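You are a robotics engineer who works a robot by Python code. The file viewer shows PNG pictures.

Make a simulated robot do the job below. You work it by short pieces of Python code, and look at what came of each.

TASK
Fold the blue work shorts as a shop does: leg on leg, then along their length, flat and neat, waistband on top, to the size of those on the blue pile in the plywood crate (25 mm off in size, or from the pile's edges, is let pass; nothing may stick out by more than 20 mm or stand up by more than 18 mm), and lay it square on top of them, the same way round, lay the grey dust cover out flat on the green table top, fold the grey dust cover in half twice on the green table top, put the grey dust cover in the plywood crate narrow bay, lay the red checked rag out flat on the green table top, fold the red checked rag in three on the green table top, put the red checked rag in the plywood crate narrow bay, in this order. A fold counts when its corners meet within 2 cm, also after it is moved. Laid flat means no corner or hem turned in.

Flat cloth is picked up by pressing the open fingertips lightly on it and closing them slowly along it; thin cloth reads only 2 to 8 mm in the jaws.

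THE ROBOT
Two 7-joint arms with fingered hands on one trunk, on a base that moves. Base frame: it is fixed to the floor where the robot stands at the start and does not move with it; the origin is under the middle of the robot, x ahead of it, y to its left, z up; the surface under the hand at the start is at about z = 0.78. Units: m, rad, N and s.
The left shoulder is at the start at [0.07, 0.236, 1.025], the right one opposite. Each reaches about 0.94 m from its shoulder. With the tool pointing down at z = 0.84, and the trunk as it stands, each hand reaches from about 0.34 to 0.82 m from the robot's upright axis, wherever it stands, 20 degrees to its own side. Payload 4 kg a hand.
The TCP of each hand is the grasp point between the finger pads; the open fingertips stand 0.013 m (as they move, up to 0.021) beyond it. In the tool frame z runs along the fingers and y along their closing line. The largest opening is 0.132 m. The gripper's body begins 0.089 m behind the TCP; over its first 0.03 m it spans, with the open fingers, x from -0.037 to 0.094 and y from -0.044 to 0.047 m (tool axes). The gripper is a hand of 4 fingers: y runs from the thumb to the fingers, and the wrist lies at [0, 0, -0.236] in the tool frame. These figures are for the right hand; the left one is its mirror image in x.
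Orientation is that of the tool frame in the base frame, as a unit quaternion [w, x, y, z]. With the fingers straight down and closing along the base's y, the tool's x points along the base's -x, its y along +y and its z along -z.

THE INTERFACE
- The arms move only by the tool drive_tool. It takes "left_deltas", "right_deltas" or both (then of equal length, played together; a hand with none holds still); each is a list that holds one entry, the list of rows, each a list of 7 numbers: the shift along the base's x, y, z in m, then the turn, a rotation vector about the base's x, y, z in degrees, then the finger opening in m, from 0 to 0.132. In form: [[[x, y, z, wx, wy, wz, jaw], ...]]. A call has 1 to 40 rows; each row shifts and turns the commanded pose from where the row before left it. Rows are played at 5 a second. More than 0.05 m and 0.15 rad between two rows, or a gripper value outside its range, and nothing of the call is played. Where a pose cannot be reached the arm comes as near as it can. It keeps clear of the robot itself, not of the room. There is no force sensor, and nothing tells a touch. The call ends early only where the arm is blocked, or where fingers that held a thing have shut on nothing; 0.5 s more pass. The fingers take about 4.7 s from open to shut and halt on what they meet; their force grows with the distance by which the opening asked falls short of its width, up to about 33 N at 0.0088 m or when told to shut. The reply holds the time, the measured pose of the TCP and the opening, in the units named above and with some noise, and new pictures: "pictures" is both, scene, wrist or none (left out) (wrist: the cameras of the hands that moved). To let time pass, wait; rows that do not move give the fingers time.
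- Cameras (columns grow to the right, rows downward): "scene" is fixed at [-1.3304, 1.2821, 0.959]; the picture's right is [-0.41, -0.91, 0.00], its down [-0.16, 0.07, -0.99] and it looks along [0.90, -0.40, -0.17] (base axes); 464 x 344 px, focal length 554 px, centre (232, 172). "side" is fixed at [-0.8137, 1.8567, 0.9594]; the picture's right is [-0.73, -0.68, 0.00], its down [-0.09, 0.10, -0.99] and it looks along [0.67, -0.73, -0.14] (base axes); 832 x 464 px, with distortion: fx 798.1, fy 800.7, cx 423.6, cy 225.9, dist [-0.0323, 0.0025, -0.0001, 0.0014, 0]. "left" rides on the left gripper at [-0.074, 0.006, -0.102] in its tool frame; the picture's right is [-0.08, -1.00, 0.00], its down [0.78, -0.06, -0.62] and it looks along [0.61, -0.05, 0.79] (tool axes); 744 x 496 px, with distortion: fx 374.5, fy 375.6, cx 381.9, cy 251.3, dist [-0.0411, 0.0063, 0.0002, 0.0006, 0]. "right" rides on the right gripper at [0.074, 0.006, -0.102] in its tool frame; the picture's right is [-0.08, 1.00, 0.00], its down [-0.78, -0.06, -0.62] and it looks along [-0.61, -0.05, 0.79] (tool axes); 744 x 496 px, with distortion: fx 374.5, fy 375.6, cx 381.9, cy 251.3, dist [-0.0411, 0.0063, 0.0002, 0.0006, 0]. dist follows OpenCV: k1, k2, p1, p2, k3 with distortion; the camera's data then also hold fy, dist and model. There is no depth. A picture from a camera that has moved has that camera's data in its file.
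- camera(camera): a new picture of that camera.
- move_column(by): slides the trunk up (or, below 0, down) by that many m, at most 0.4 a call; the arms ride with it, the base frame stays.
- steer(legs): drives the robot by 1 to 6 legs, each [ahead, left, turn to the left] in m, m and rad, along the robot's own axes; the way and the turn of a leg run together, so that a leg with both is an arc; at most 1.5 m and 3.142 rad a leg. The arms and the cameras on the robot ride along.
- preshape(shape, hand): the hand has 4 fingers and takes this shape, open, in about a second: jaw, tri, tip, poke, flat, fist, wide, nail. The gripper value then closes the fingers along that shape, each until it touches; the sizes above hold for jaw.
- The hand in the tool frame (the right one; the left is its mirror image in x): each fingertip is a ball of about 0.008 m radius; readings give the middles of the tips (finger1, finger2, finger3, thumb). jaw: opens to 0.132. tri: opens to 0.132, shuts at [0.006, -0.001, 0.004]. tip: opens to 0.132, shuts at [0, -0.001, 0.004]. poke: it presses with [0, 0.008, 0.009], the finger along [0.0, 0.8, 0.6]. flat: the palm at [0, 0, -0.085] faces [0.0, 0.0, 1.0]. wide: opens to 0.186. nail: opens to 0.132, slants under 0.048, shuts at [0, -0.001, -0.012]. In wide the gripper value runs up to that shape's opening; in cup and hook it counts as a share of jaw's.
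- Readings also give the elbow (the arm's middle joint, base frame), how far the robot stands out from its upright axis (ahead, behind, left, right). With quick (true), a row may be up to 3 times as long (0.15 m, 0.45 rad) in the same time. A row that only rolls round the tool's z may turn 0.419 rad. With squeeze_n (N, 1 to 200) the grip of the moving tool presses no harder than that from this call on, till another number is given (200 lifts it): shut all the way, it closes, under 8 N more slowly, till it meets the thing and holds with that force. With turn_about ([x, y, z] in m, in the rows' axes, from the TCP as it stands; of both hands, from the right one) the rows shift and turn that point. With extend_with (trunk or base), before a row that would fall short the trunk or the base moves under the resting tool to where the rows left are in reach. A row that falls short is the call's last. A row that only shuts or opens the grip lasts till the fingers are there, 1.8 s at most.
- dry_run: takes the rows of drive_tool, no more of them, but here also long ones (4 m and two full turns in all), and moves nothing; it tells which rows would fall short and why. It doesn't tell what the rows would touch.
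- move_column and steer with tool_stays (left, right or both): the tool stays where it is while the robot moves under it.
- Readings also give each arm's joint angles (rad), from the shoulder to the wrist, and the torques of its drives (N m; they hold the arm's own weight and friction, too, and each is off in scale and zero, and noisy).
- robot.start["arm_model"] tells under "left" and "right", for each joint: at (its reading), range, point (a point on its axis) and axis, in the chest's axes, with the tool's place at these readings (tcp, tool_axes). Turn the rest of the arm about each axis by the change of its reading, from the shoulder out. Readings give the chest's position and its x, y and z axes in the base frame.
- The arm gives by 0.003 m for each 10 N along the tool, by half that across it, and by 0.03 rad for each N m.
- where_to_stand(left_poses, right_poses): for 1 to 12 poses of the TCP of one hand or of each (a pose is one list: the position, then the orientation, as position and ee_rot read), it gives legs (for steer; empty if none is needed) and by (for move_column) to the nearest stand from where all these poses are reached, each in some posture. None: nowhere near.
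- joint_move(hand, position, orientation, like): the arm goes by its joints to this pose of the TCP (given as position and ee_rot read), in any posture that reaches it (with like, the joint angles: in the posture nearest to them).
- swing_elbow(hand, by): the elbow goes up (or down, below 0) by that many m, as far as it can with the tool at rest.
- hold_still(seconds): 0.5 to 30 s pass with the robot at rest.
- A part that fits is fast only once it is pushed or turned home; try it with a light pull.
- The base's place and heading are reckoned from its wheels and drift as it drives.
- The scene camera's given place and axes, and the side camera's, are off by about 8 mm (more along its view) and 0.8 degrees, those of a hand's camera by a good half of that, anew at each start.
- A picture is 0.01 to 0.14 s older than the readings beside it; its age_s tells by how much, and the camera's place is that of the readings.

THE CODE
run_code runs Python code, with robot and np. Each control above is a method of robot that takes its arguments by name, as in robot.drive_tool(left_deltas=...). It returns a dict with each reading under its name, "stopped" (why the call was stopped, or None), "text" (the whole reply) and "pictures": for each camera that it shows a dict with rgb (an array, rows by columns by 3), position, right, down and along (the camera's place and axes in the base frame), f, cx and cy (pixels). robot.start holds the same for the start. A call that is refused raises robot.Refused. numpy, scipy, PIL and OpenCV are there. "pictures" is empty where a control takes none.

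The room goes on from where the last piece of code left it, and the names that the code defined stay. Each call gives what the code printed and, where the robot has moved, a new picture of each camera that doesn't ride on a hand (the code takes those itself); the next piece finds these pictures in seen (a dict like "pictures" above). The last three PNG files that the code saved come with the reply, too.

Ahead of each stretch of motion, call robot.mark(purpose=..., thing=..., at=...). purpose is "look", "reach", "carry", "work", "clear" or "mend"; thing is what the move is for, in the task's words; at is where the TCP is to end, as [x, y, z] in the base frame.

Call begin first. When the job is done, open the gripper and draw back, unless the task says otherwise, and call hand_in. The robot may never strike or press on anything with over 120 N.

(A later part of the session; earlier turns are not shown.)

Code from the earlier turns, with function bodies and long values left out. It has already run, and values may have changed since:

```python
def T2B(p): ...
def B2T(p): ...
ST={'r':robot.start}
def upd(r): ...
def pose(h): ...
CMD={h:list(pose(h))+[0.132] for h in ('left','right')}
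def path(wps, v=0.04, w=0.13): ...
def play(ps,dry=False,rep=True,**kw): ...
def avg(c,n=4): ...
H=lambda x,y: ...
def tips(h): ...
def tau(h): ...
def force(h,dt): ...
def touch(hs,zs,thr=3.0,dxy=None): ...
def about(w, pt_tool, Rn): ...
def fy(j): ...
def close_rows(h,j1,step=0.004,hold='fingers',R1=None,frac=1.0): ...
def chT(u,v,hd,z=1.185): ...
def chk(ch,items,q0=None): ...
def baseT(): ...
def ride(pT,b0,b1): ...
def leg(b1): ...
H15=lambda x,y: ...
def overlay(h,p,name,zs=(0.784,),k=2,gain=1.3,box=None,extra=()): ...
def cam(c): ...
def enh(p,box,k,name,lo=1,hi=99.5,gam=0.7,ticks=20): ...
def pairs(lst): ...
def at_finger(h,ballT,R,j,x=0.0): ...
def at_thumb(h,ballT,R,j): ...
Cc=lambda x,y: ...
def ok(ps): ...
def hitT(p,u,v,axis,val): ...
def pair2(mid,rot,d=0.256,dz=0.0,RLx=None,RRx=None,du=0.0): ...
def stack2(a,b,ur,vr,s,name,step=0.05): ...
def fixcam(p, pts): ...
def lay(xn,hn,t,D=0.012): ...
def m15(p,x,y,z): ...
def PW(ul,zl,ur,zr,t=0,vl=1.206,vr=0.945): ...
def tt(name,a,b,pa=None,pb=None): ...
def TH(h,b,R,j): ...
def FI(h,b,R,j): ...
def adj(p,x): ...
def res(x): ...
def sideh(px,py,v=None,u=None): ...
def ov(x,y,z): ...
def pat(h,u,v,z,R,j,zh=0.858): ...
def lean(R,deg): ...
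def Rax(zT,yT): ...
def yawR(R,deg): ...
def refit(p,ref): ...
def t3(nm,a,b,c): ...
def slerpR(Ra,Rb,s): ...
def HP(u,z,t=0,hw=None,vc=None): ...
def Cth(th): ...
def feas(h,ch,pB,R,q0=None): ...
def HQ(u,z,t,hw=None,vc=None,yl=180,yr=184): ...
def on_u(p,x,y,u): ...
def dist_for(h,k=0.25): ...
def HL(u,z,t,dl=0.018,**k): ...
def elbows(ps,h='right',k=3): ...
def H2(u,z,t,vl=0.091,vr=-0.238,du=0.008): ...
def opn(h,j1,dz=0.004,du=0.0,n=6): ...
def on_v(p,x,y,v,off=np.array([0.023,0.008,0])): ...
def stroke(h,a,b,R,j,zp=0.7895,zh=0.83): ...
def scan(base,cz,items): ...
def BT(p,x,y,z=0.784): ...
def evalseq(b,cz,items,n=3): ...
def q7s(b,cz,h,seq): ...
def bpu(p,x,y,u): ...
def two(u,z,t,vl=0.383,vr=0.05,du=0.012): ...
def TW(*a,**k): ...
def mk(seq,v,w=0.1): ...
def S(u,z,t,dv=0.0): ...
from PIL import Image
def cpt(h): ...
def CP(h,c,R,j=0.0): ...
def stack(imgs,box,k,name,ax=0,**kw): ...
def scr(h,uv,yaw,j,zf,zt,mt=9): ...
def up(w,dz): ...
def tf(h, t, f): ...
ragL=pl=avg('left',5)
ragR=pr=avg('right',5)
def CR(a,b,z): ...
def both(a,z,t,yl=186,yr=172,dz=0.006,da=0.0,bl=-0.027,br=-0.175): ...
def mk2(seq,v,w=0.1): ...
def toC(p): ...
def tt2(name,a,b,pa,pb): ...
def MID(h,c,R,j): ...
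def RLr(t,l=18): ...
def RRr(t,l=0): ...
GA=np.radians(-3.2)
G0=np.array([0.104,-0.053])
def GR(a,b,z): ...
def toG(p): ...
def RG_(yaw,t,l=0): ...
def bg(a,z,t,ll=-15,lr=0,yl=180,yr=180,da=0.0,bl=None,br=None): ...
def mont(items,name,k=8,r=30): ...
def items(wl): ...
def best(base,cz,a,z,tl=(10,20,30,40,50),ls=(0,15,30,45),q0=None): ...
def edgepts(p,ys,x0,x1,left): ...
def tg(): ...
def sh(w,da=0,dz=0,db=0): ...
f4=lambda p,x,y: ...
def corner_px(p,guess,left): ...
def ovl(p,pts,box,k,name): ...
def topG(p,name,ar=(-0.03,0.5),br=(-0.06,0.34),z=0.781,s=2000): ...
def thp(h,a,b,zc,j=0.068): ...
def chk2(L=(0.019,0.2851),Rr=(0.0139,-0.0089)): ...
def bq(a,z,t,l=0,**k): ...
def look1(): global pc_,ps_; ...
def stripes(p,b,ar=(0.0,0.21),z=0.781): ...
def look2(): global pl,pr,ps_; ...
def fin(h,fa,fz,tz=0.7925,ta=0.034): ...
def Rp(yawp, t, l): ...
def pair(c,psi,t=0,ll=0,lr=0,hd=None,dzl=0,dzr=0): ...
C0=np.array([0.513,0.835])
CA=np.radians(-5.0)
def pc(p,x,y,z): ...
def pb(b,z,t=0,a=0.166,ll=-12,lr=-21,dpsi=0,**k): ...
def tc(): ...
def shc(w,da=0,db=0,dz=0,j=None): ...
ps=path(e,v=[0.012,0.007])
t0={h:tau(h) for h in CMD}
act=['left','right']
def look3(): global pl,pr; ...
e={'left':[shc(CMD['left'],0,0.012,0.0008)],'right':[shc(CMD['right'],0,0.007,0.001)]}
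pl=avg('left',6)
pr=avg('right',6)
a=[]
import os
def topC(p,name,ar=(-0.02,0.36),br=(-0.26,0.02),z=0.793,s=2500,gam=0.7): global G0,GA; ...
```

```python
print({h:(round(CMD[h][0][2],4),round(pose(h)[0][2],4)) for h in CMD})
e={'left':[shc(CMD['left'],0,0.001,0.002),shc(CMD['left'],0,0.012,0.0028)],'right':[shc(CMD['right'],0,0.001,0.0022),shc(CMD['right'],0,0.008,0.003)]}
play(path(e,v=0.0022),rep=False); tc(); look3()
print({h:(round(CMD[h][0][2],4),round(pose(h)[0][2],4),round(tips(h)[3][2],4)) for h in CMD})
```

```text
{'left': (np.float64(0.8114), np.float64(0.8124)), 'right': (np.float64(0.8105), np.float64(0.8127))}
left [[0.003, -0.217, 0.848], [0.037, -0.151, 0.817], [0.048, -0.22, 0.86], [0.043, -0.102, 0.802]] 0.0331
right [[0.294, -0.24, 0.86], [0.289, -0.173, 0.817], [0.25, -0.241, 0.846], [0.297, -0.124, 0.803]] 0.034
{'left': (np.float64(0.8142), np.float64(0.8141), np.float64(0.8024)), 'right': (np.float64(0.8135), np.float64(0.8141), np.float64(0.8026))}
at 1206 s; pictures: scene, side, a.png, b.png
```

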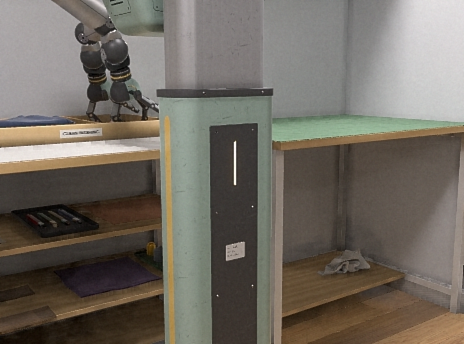

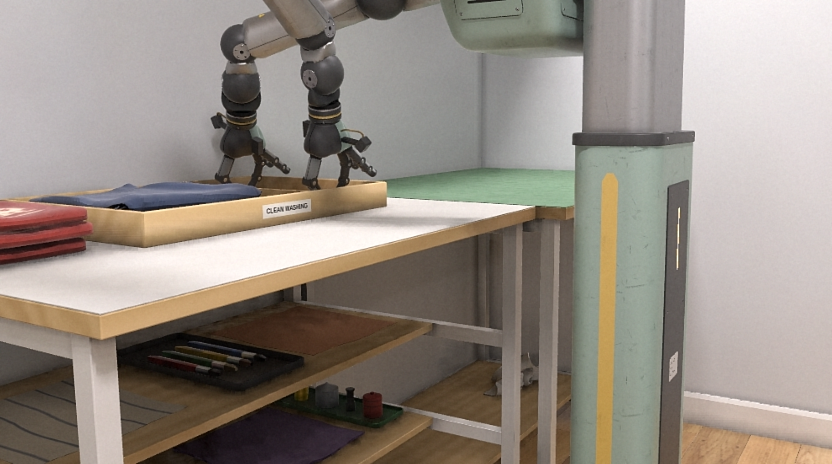

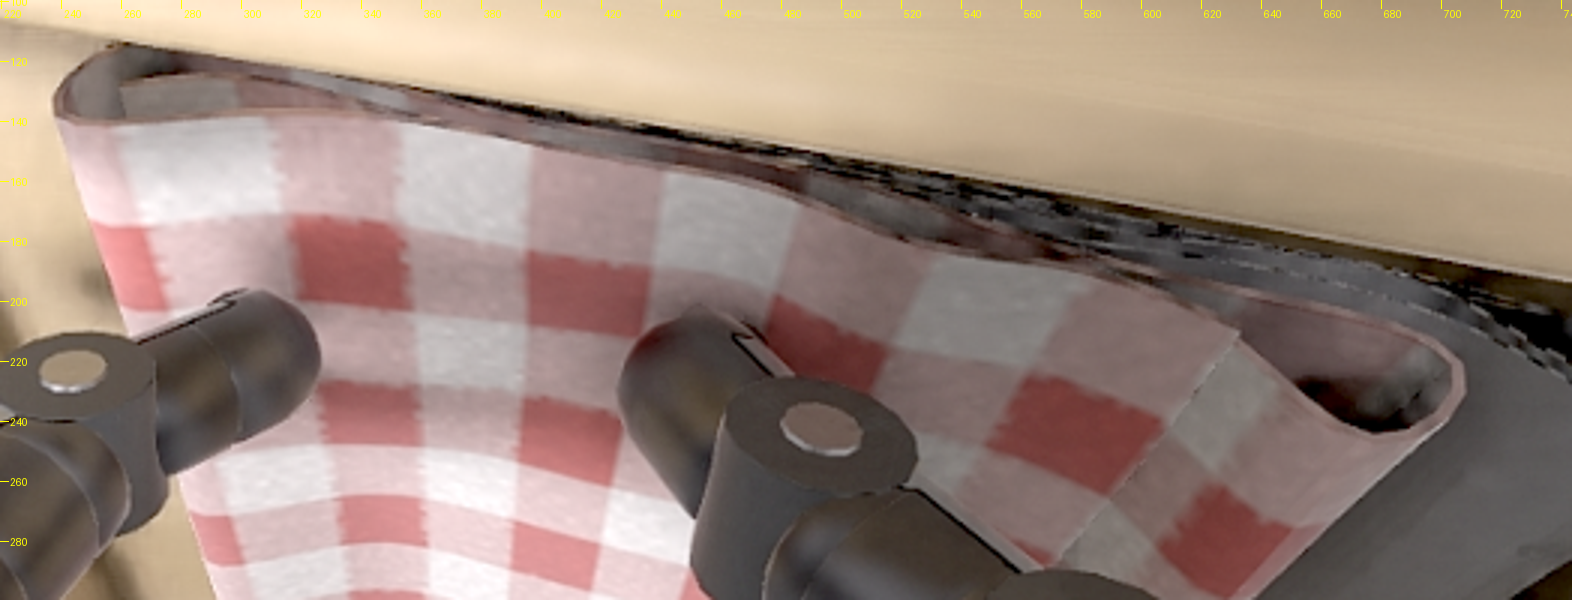

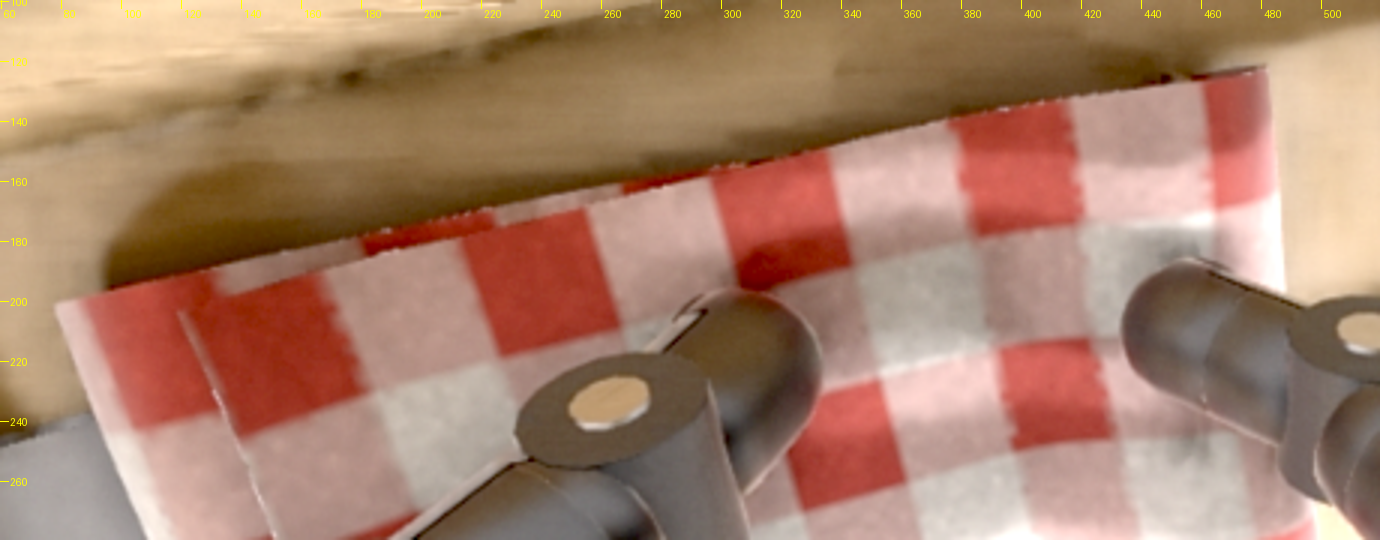

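```python
e={'left':[shc(CMD['left'],0,0.0,0.002),shc(CMD['left'],0,0.008,0.0022)],'right':[shc(CMD['right'],0,0.0,0.0025),shc(CMD['right'],0,0.006,0.0027)]}
play(path(e,v=0.0022),rep=False); tc(); look3()
print({h:(round(CMD[h][0][2],4),round(pose(h)[0][2],4),round(tips(h)[3][2],4)) for h in CMD})
```

```text
left [[0.003, -0.208, 0.85], [0.037, -0.142, 0.819], [0.048, -0.211, 0.862], [0.043, -0.094, 0.804]] 0.0329
right [[0.293, -0.233, 0.862], [0.287, -0.166, 0.819], [0.249, -0.234, 0.848], [0.294, -0.117, 0.806]] 0.0338
{'left': (np.float64(0.8164), np.float64(0.816), np.float64(0.8043)), 'right': (np.float64(0.8162), np.float64(0.8159), np.float64(0.8056))}
at 1208 s; pictures: scene, side, a.png, b.png
```

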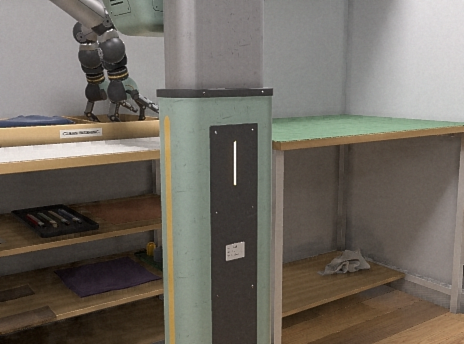

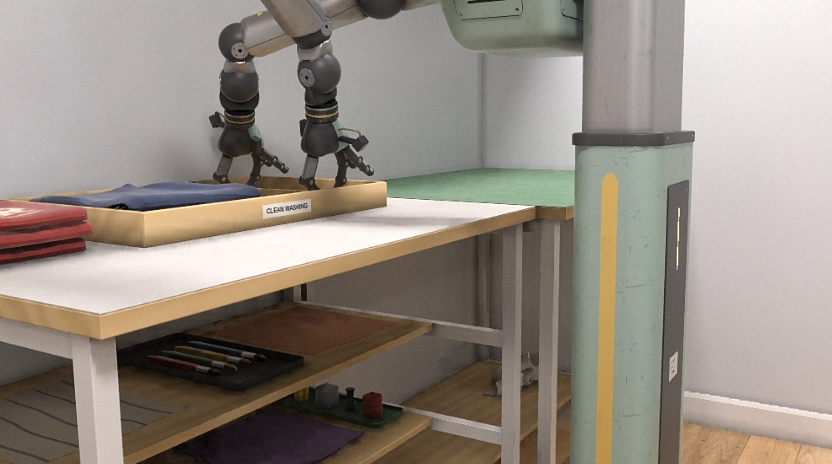

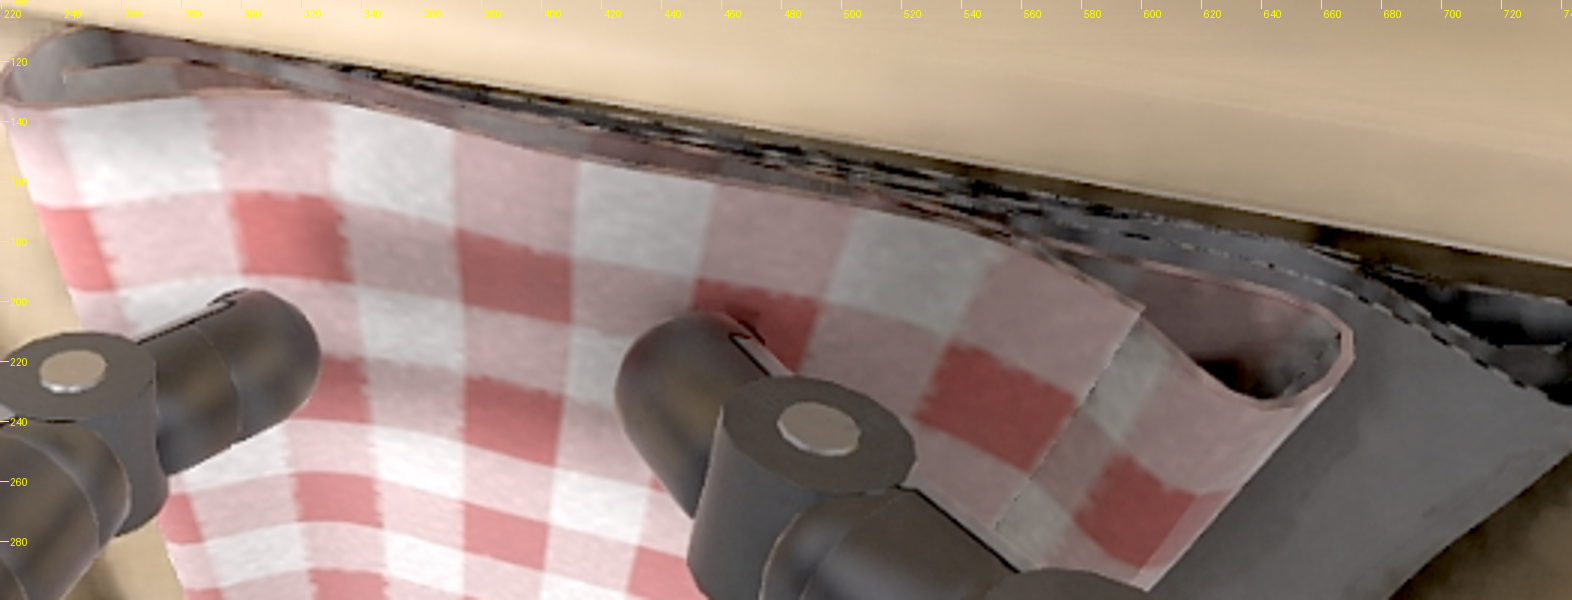

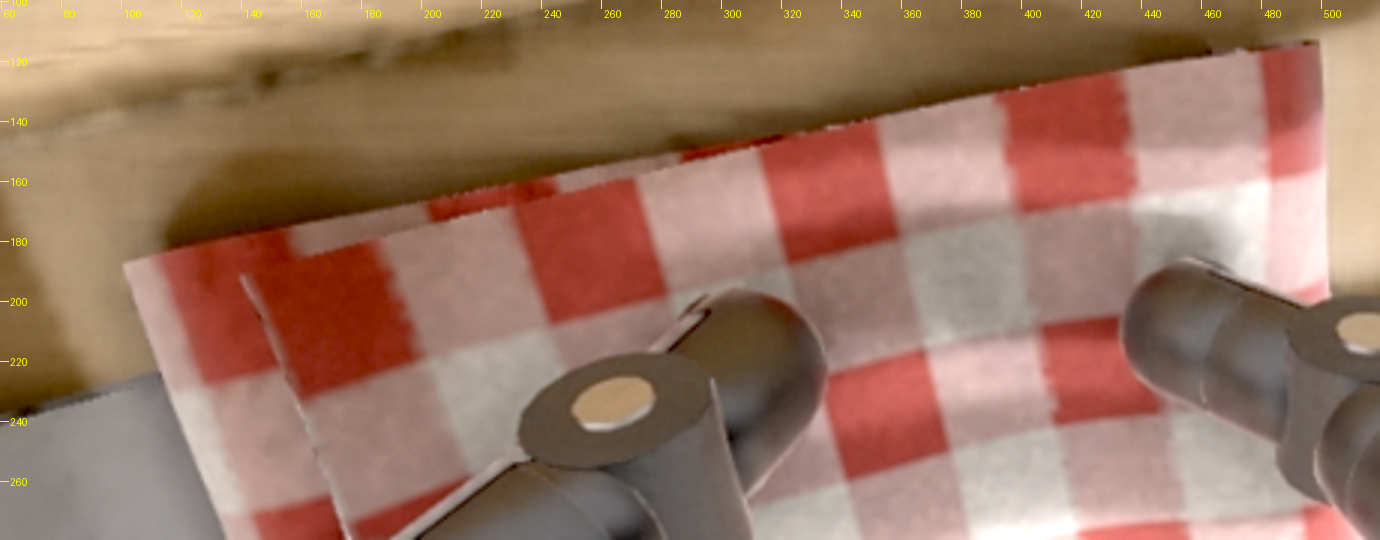

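```python
print('hem',pc(pl,601,202,0.80),'apex',pc(pl,671,214,0.798),'apex@50',pc(pl,600,298,0.80),'hem@50',pc(pl,551,277,0.80))
def pin(bt,bf,zt,zf,a=0.055,l=-6):
    sep=np.hypot(bt-bf,zt-zf); j=sep-0.018; t=-np.degrees(np.arcsin((zf-zt+0.0015)/sep))
    return FI('left',CR(a,bf,zf),Rp(90+np.degrees(CA),t,l),j)
w1=shc(CMD['left'],0,0.004,0.02)
e={'left':[w1,pin(-0.042,-0.092,0.826,0.832,0.052,-8),pin(-0.041,-0.088,0.812,0.812)],
   'right':[shc(CMD['right'],0,0,0.02),shc(CMD['right'],-0.008,0,0.05),shc(CMD['right'],-0.012,0,0.062)]}
ps=path(e,v=[0.01,0.012,0.007],w=0.08); print(ok(ps))
for i in range(len(ps['left'])):
    p,R,j=ps['left'][i]; print([toC(B2T(p+R@np.array(t)))[1:].tolist() for t in ([0.023,0.09,-0.004],[0,fy(j),0.005],[0,-fy(j)-0.0025,0.0035])])
```

```text
hem [ 0.02  -0.053  0.8  ] apex [ 0.022 -0.034  0.798] apex@50 [ 0.062 -0.038  0.8  ] hem@50 [ 0.057 -0.056  0.8  ]
every row is in reach
left fingertips at the last pose, as now bent (base frame): [[0.388, 0.758, 0.826], [0.404, 0.835, 0.812], [0.433, 0.761, 0.834], [0.398, 0.887, 0.811]]
right fingertips at the last pose, as now bent (base frame): [[0.645, 0.718, 0.923], [0.632, 0.783, 0.881], [0.6, 0.712, 0.91], [0.634, 0.834, 0.868]]
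True
[[-0.202, 0.859], [-0.142, 0.826], [-0.092, 0.812]]
[[-0.201, 0.865], [-0.14, 0.832], [-0.091, 0.818]]
[[-0.199, 0.872], [-0.139, 0.839], [-0.09, 0.825]]
[[-0.191, 0.869], [-0.13, 0.838], [-0.08, 0.825]]
[[-0.182, 0.865], [-0.12, 0.836], [-0.071, 0.825]]
[[-0.174, 0.861], [-0.111, 0.835], [-0.061, 0.826]]
[[-0.165, 0.858], [-0.101, 0.833], [-0.052, 0.826]]
[[-0.156, 0.854], [-0.092, 0.832], [-0.042, 0.826]]
[[-0.156, 0.844], [-0.091, 0.825], [-0.042, 0.821]]
[[-0.156, 0.835], [-0.089, 0.819], [-0.042, 0.817]]
[[-0.156, 0.826], [-0.088, 0.812], [-0.041, 0.812]]
at 1208 s; pictures: scene, side
```

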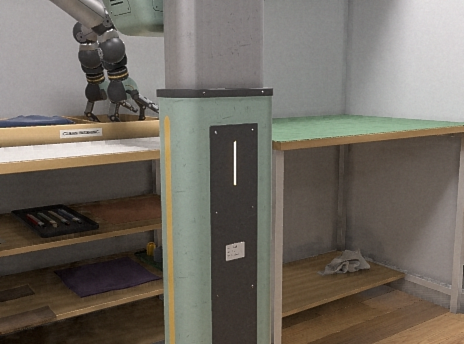

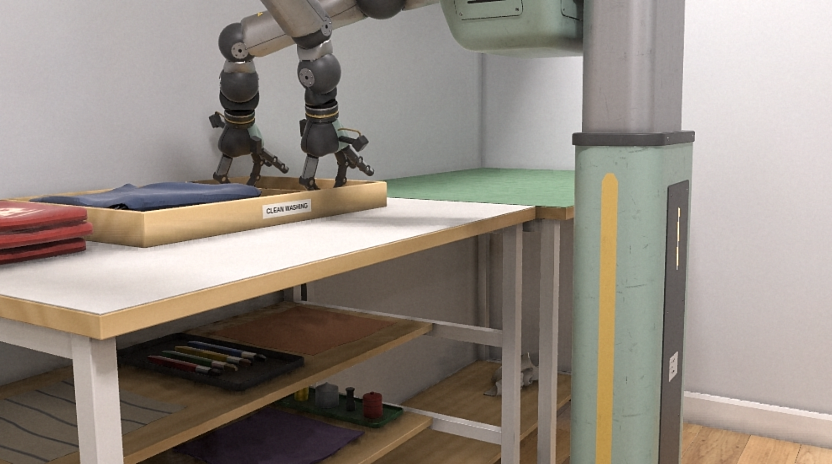

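```python
import inspect
print(tc())
print({h:(len(v)) for h,v in ps.items()} if isinstance(ps,dict) else type(ps))
look3()
```

```text
left [[0.003, -0.208, 0.85], [0.037, -0.142, 0.819], [0.048, -0.211, 0.862], [0.043, -0.094, 0.804]] 0.0329
right [[0.293, -0.233, 0.862], [0.287, -0.166, 0.819], [0.249, -0.234, 0.848], [0.294, -0.117, 0.806]] 0.0338
None
{'left': 11, 'right': 11}
at 1208 s; pictures: a.png, b.png
```

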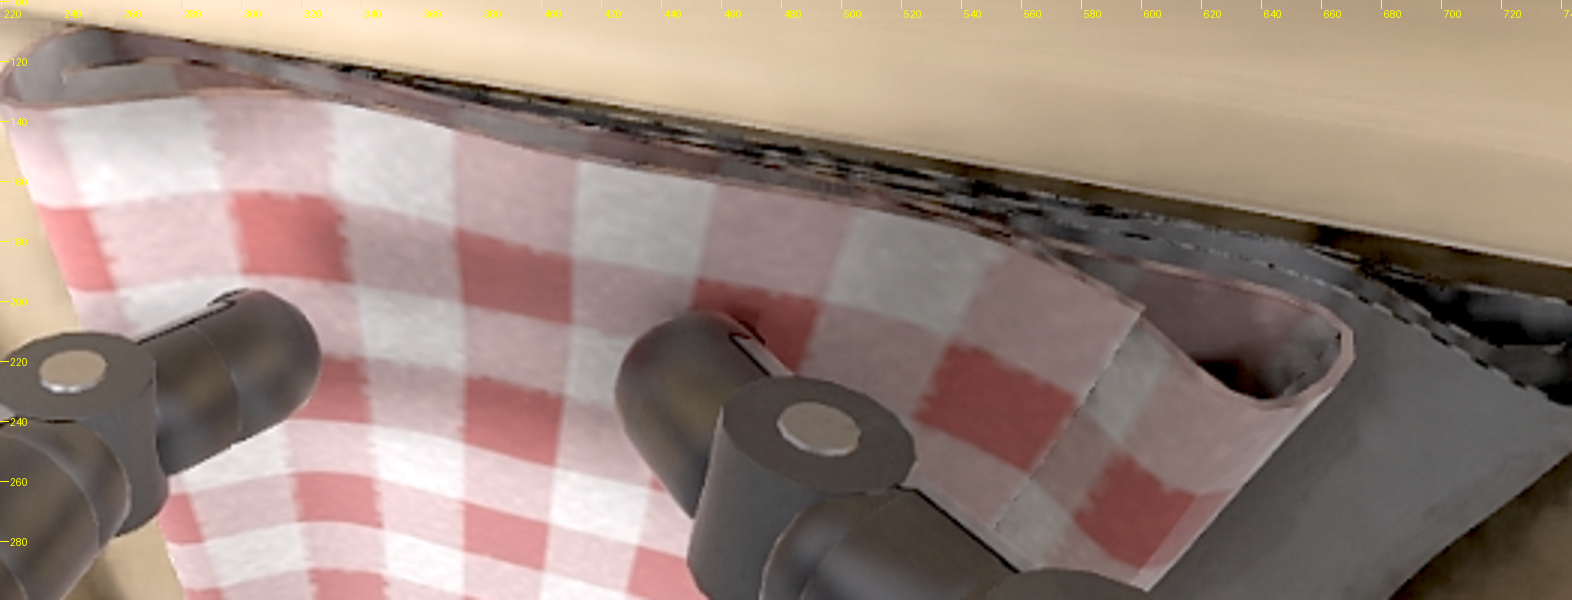

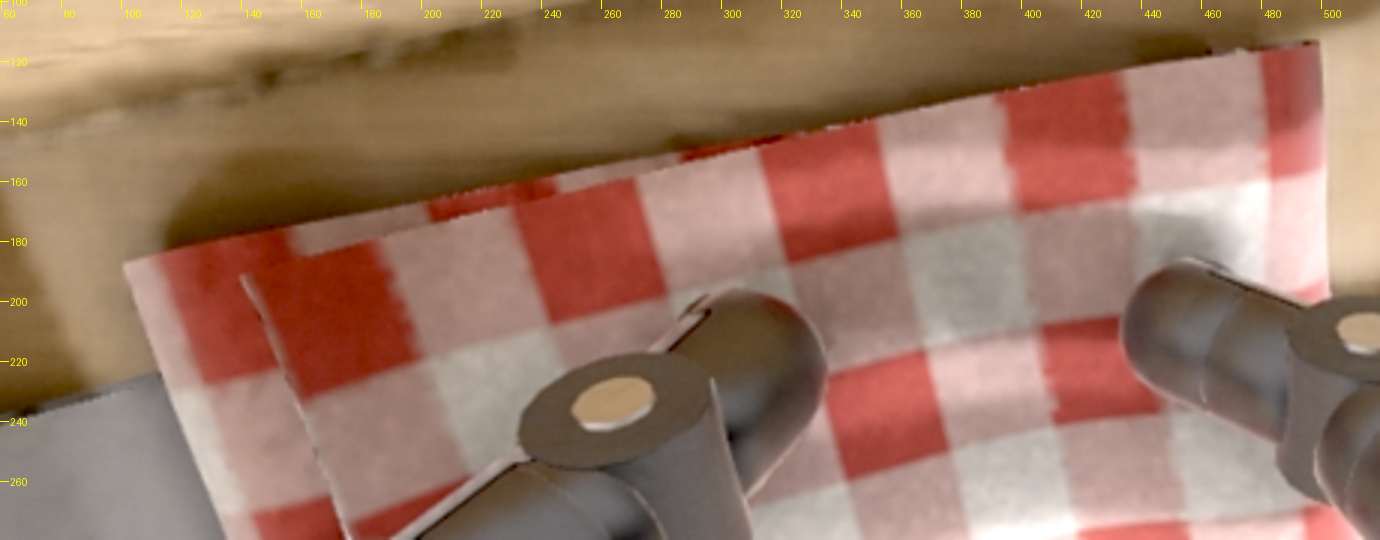

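```python
w=pin(-0.041,-0.088,0.812,0.812)
try:
    at=T2B(w[0]).tolist()
except Exception as e:
    print(e); at=None
print(w[0],ps['left'][-1][0],CMD['left'][0],at)
```

```text
[0.4009 0.8599 0.8163] [0.4009 0.8599 0.8163] [0.3915 0.8061 0.8164] [0.22462931750460957, 0.9217494550303799, 0.8162717950492236]
at 1208 s; pictures: none, as the robot has not moved
```

```python
robot.mark(purpose='mend',thing='red checked rag',at=[float(x) for x in w[0]])
r=play(ps)
tc()
t0=tau('left') if 'h' in inspect.getfullargspec(tau).args else tau()
print(t0)
look3()
```

```text
left pos [0.4009 0.8598 0.816 ] T [0.5616 0.7646 0.816 ] err [ 0.  -0.1 -0.3] roterr [-0.2  0.1 -0.2] jaw 0.029 q [ 1.71 -0.05 -2.12  1.5  -0.99  0.07  1.56] elbowT [0.48 1.02 1.27]
right pos [0.6315 0.8085 0.8778] T [0.7777 0.6691 0.8778] err [-0.   0.7 -0.4] roterr [-0.1 -0.3  0. ] jaw 0.0338 q [ 1.62 -0.02 -2.06  0.79 -1.27 -0.11 -2.17] elbowT [0.45 0.63 1.24]
t 1211.6 base [-0.1193, 0.858, 0.118] chest [-0.1126, 0.8596, 1.2351]
left [[0.03, -0.165, 0.826], [0.055, -0.089, 0.812], [0.075, -0.167, 0.833], [0.055, -0.041, 0.811]] 0.029
right [[0.281, -0.234, 0.924], [0.275, -0.167, 0.881], [0.237, -0.235, 0.91], [0.283, -0.118, 0.868]] 0.0338
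[21.55  1.45  7.6  -2.02  0.1  -0.11  0.01]
at 1212 s; pictures: scene, side, a.png, b.png
```

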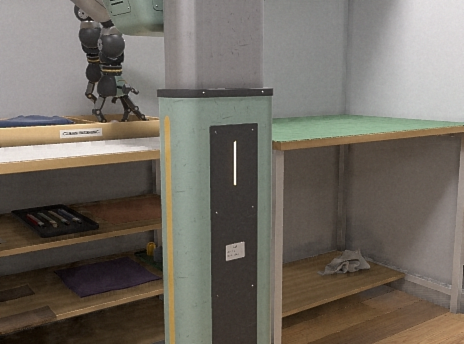

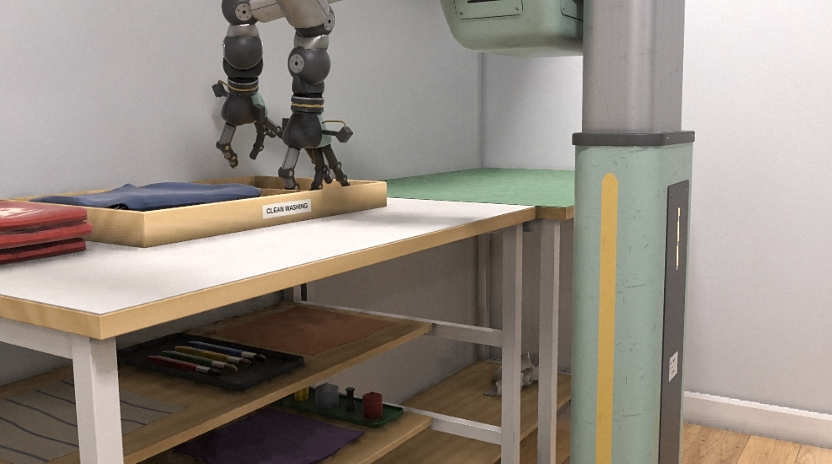

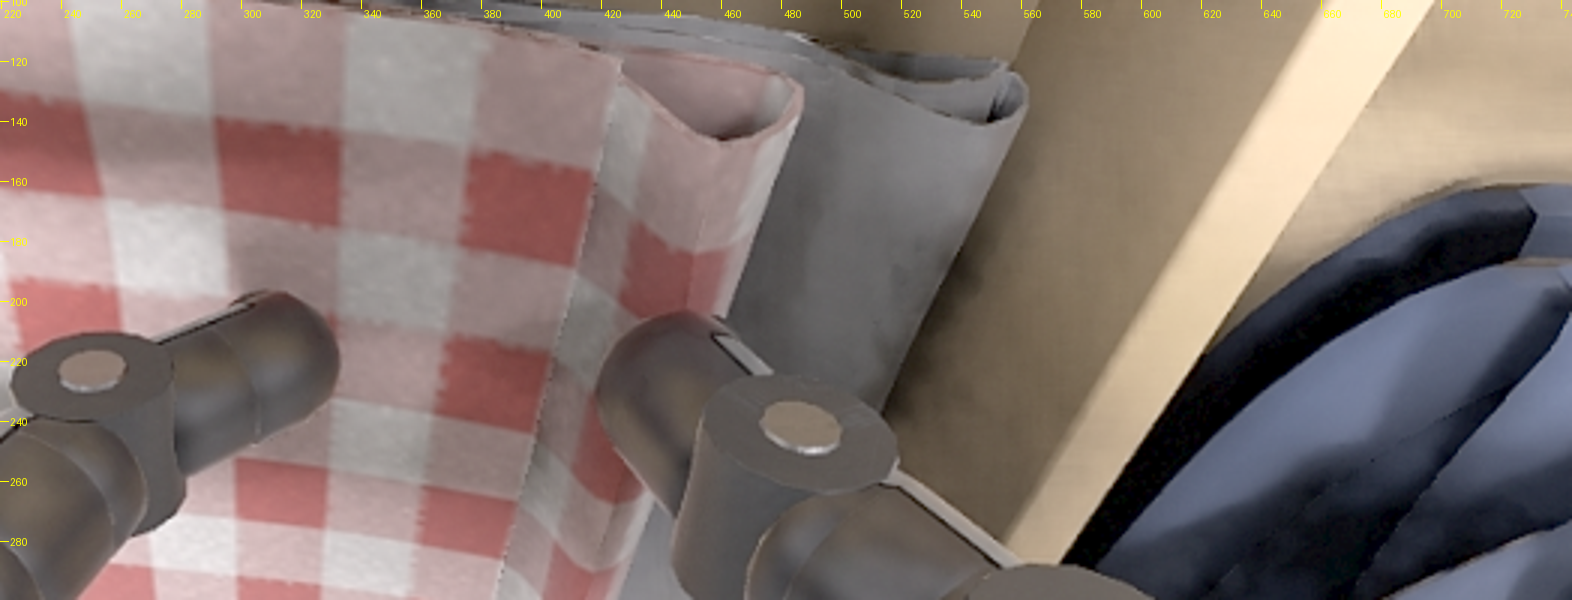

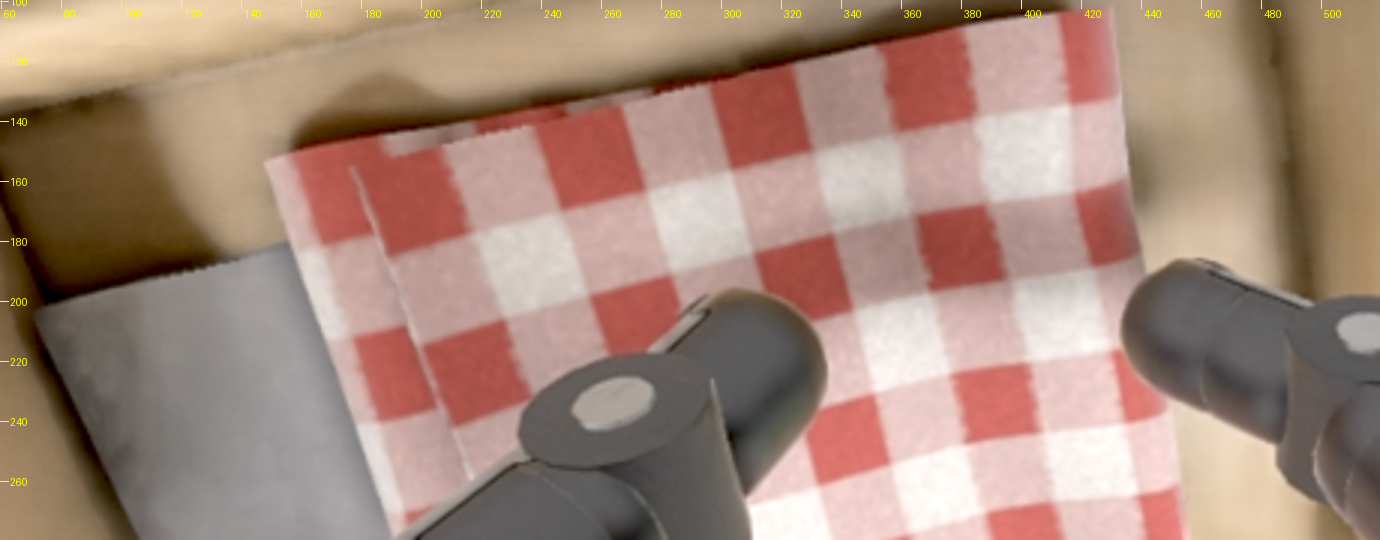

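```python
t0=tau('left')
w=pin(-0.042,-0.089,0.8015,0.8015)
ps=path({'left':[w]},v=0.004)
r=play(ps)
tc(); print(force('left',tau('left')-t0))
look3()
```

```text
left pos [0.401  0.8586 0.8059] T [0.5615 0.7634 0.8059] err [ 0.  -0.3  0.1] roterr [-0.2  0.1 -0.2] jaw 0.0288 q [ 1.69 -0.06 -2.13  1.48 -0.98  0.06  1.55] elbowT [0.48 1.02 1.26]
t 1212.6 base [-0.1193, 0.858, 0.118] chest [-0.1126, 0.8594, 1.2351]
left [[0.03, -0.166, 0.816], [0.055, -0.09, 0.802], [0.075, -0.168, 0.823], [0.055, -0.042, 0.801]] 0.0288
right [[0.281, -0.235, 0.923], [0.276, -0.168, 0.881], [0.237, -0.235, 0.91], [0.283, -0.118, 0.867]] 0.0338
[-0.2125  1.1926  1.7232]
at 1213 s; pictures: scene, side, a.png, b.png
```

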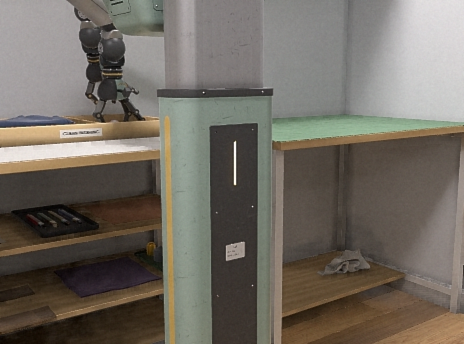

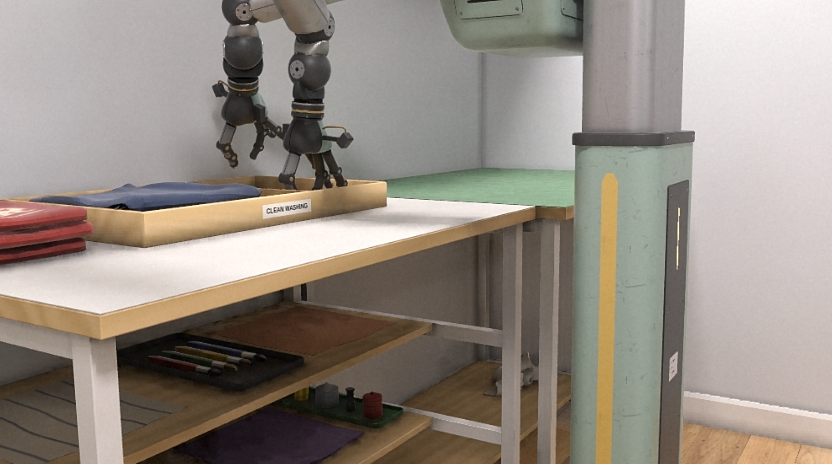

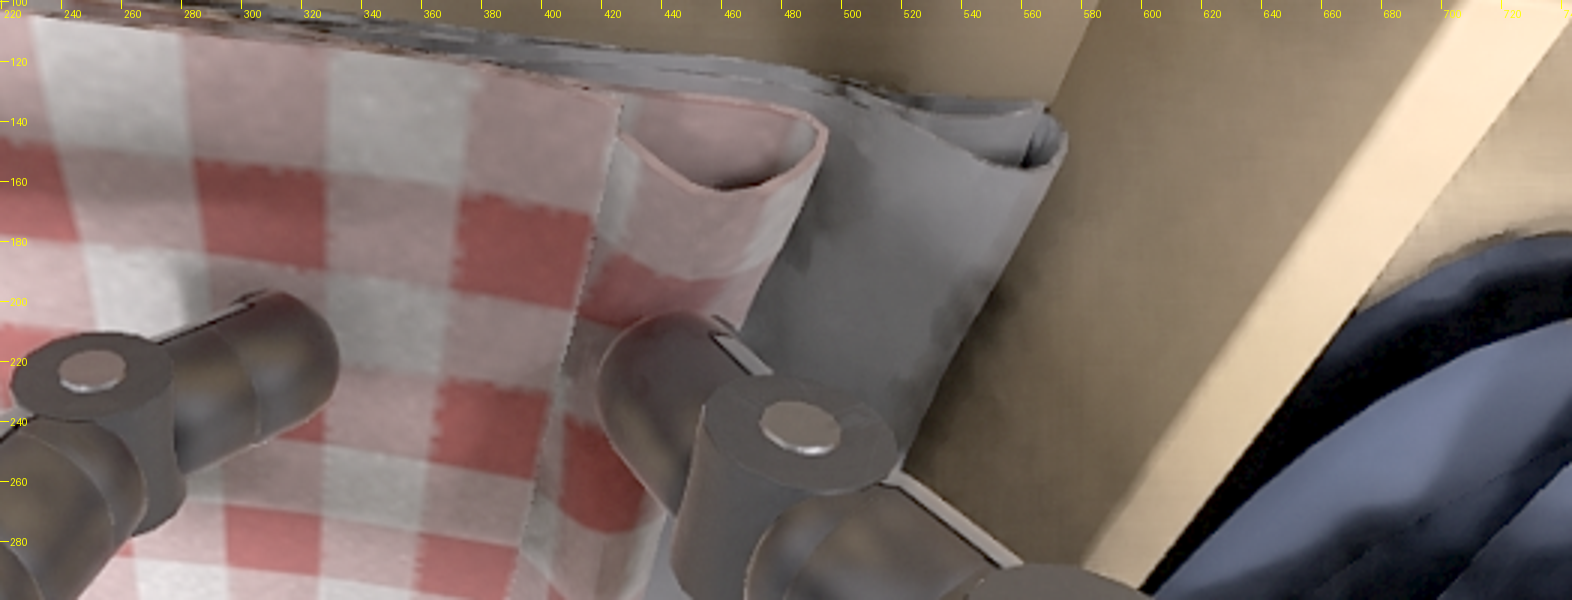

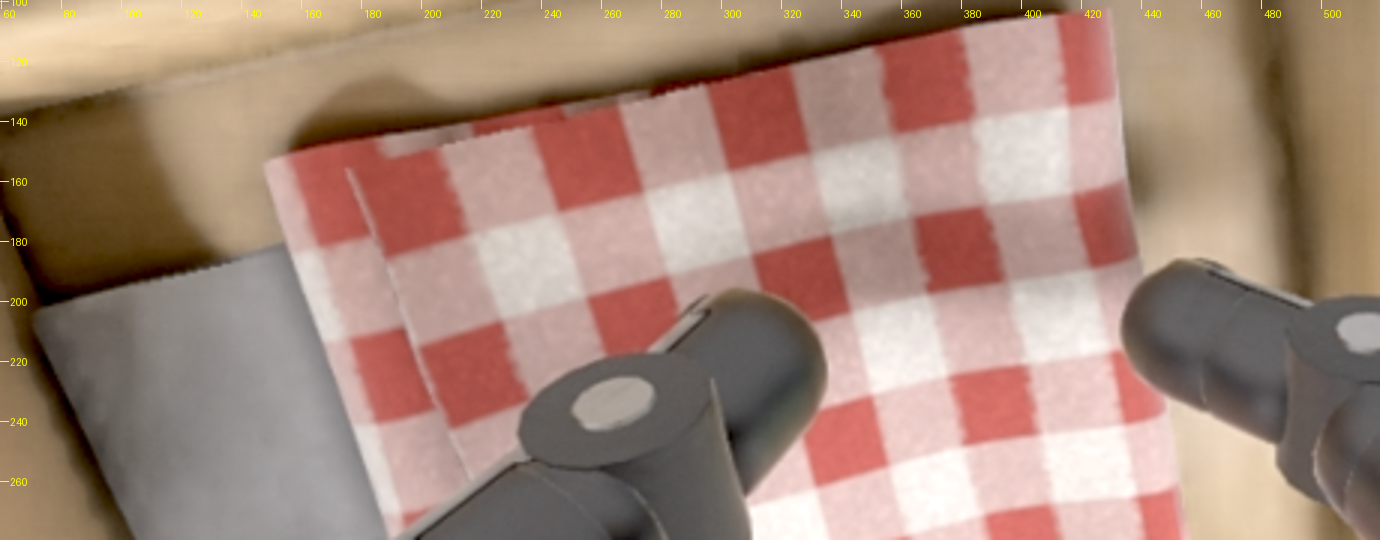

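```python
wp=[pin(-0.042,-0.089,0.7995,0.8008),pin(-0.042,-0.086,0.7995,0.8008),pin(-0.042,-0.0825,0.7995,0.8008),pin(-0.042,-0.079,0.7995,0.8008)]
print([x[2] for x in wp],CMD['left'][2])
r=play({'left':wp})
tc(); print(force('left',tau('left')-t0))
look3()
```

```text
[np.float64(0.029017975286054157), np.float64(0.02601920035620819), np.float64(0.02252085882604168), np.float64(0.019022830793984407)] 0.028999999999999995
left pos [0.4002 0.8642 0.8042] T [0.5618 0.769  0.8042] err [-0.3  0.2 -0.3] roterr [0.1 0.3 0. ] jaw 0.0121 q [ 1.71 -0.02 -2.14  1.53 -0.92  0.05  1.55] elbowT [0.48 1.03 1.26]
t 1213.8 base [-0.1193, 0.858, 0.118] chest [-0.1127, 0.8598, 1.2326]
left [[0.031, -0.149, 0.81], [0.055, -0.067, 0.804], [0.076, -0.15, 0.814], [0.055, -0.05, 0.802]] 0.0121
right [[0.281, -0.234, 0.924], [0.276, -0.168, 0.881], [0.237, -0.235, 0.91], [0.283, -0.118, 0.868]] 0.0338
[-0.4667  0.7795  1.6293]
at 1214 s; pictures: scene, side, a.png, b.png
```

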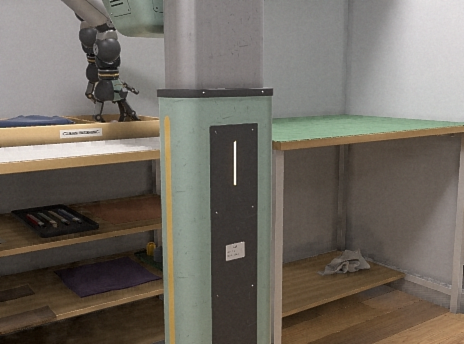

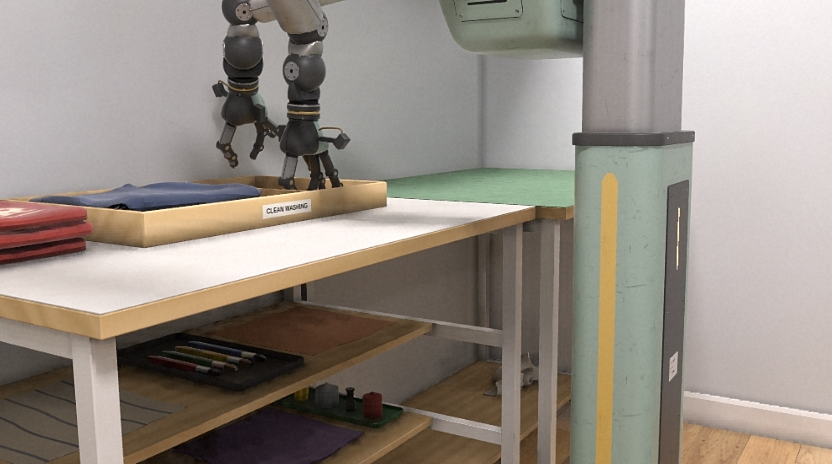

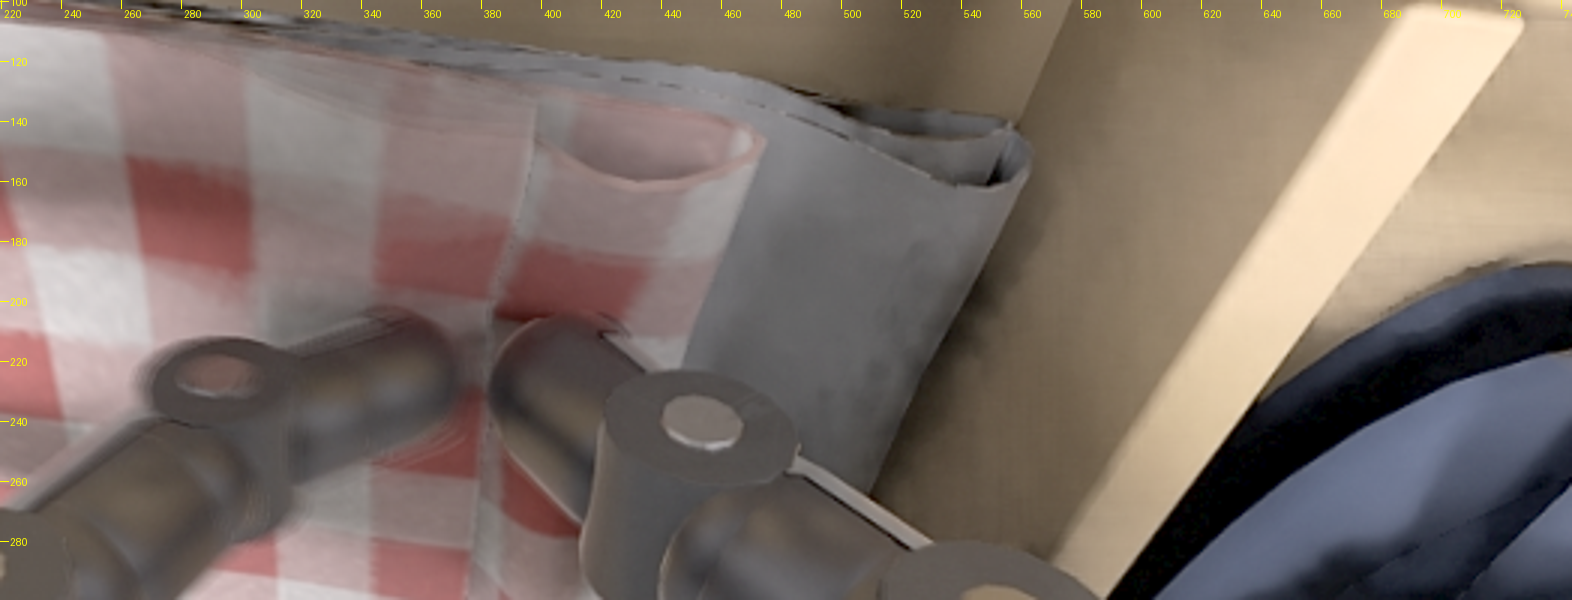

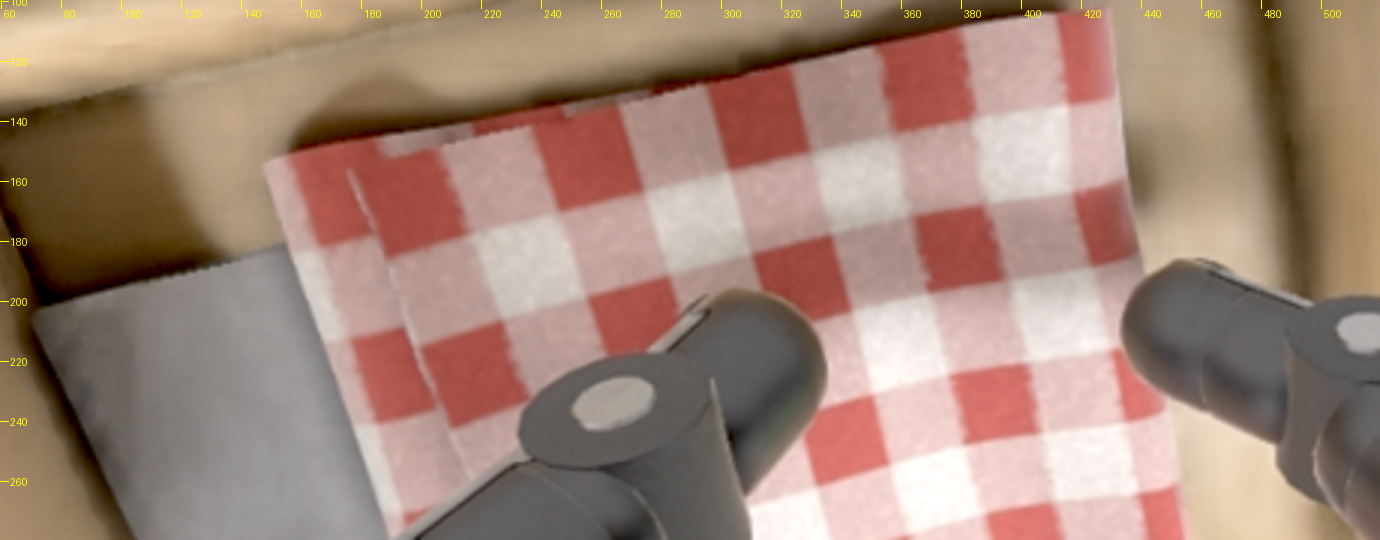

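```python
pl=avg('left',5)
enh(pl,(160,60,620,330),3,'a.png',gam=0.6)
r=upd(robot.camera(camera='left')) if False else robot.camera(camera='left')
print(r['text'][:1500])
```

```text
taken
at 1214 s; pictures: a.png
```

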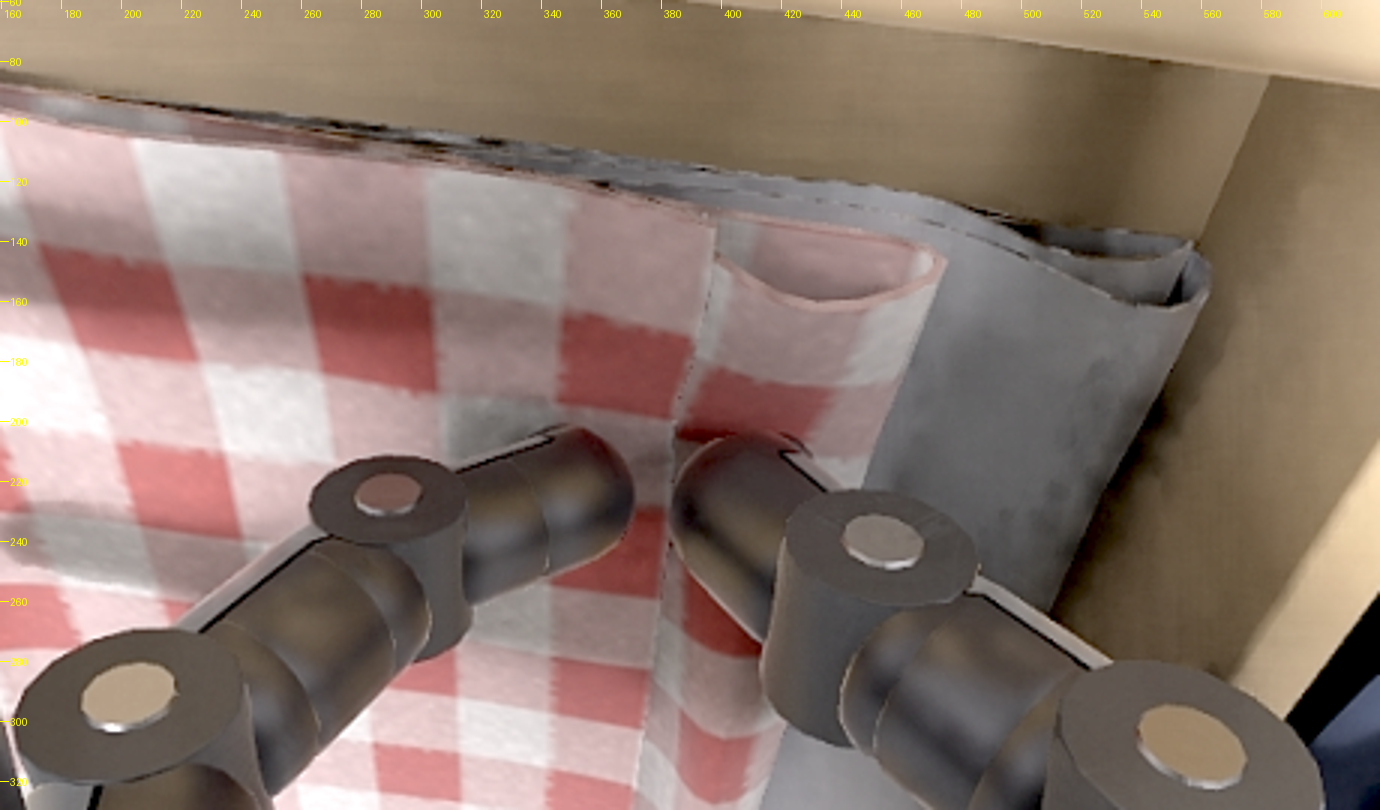

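```python
print(pc(pl,398,131,0.797),pc(pl,474,147,0.799))
L=[(k,v['rgb'].shape,np.round(v['position'],3).tolist()) for k,v in list(globals().items()) if isinstance(v,dict) and 'rgb' in v]
for x in L: print(x)
import os, glob
fs=sorted(glob.glob('*.png'),key=os.path.getmtime); print(os.getcwd(),fs[-40:])
```

```text
[ 0.02  -0.057  0.797] [ 0.021 -0.035  0.799]
('Sd', (464, 832, 3), [-0.814, 1.857, 0.959])
('Sc', (344, 464, 3), [-1.33, 1.282, 0.959])
('c1', (496, 744, 3), [0.329, 0.921, 1.219])
('r0', (496, 744, 3), [0.41, 0.06, 1.104])
('pl', (496, 744, 3), [0.317, 0.86, 0.898])
('cr2', (496, 744, 3), [0.724, -0.286, 1.032])
('sc2', (344, 464, 3), [-1.33, 1.282, 0.959])
('s2c', (464, 832, 3), [-0.814, 1.857, 0.959])
('pr', (496, 744, 3), [0.659, 0.837, 0.998])
('ps_', (464, 832, 3), [-0.814, 1.857, 0.959])
('pl2', (496, 744, 3), [0.143, 0.402, 1.097])
('pr2', (496, 744, 3), [0.348, 0.223, 0.925])
('pS', (464, 832, 3), [-0.815, 1.833, 0.949])
('sc', (344, 464, 3), [-1.33, 1.282, 0.959])
('sS', (464, 832, 3), [-0.814, 1.857, 0.959])
('sC', (344, 464, 3), [-1.33, 1.282, 0.959])
('sS2', (464, 832, 3), [-0.814, 1.857, 0.959])
('sC2', (344, 464, 3), [-1.33, 1.282, 0.959])
('pl3', (496, 744, 3), [0.156, 0.338, 1.099])
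('pc_', (344, 464, 3), [-1.33, 1.282, 0.959])
('prA', (496, 744, 3), [0.6, 0.107, 0.974])
('pr0', (496, 744, 3), [0.042, -0.107, 0.891])
('ps0', (464, 832, 3), [-0.814, 1.857, 0.959])
('pl0', (496, 744, 3), [-0.015, 0.295, 0.889])
('ps1', (464, 832, 3), [-0.814, 1.857, 0.959])
('pl1', (496, 744, 3), [-0.099, 0.505, 0.946])
('ragL', (496, 744, 3), [0.155, 0.411, 1.227])
('ragR', (496, 744, 3), [0.21, 0.126, 1.24])
/workdir/runs/start0 ['left0.png', 'right0.png', 'side0.png', 's.png', 'l0.png', 't.png', 'r0.png', 'l.png', 'r.png', 'a0.png', 'a1.png', 'c.png', 'b.png', 'a.png']
at 1214 s; pictures: none, as the robot has not moved
```

```python
from PIL import Image
Image.fromarray(ragL['rgb'].astype(np.uint8)).resize((1488,992),Image.LANCZOS).save('a.png')
Image.fromarray(ragR['rgb'].astype(np.uint8)).resize((1488,992),Image.LANCZOS).save('b.png')
Image.fromarray(pl['rgb'].astype(np.uint8)).resize((1488,992),Image.LANCZOS).save('c.png')
```

```text
at 1214 s; pictures: a.png, b.png, c.png
```

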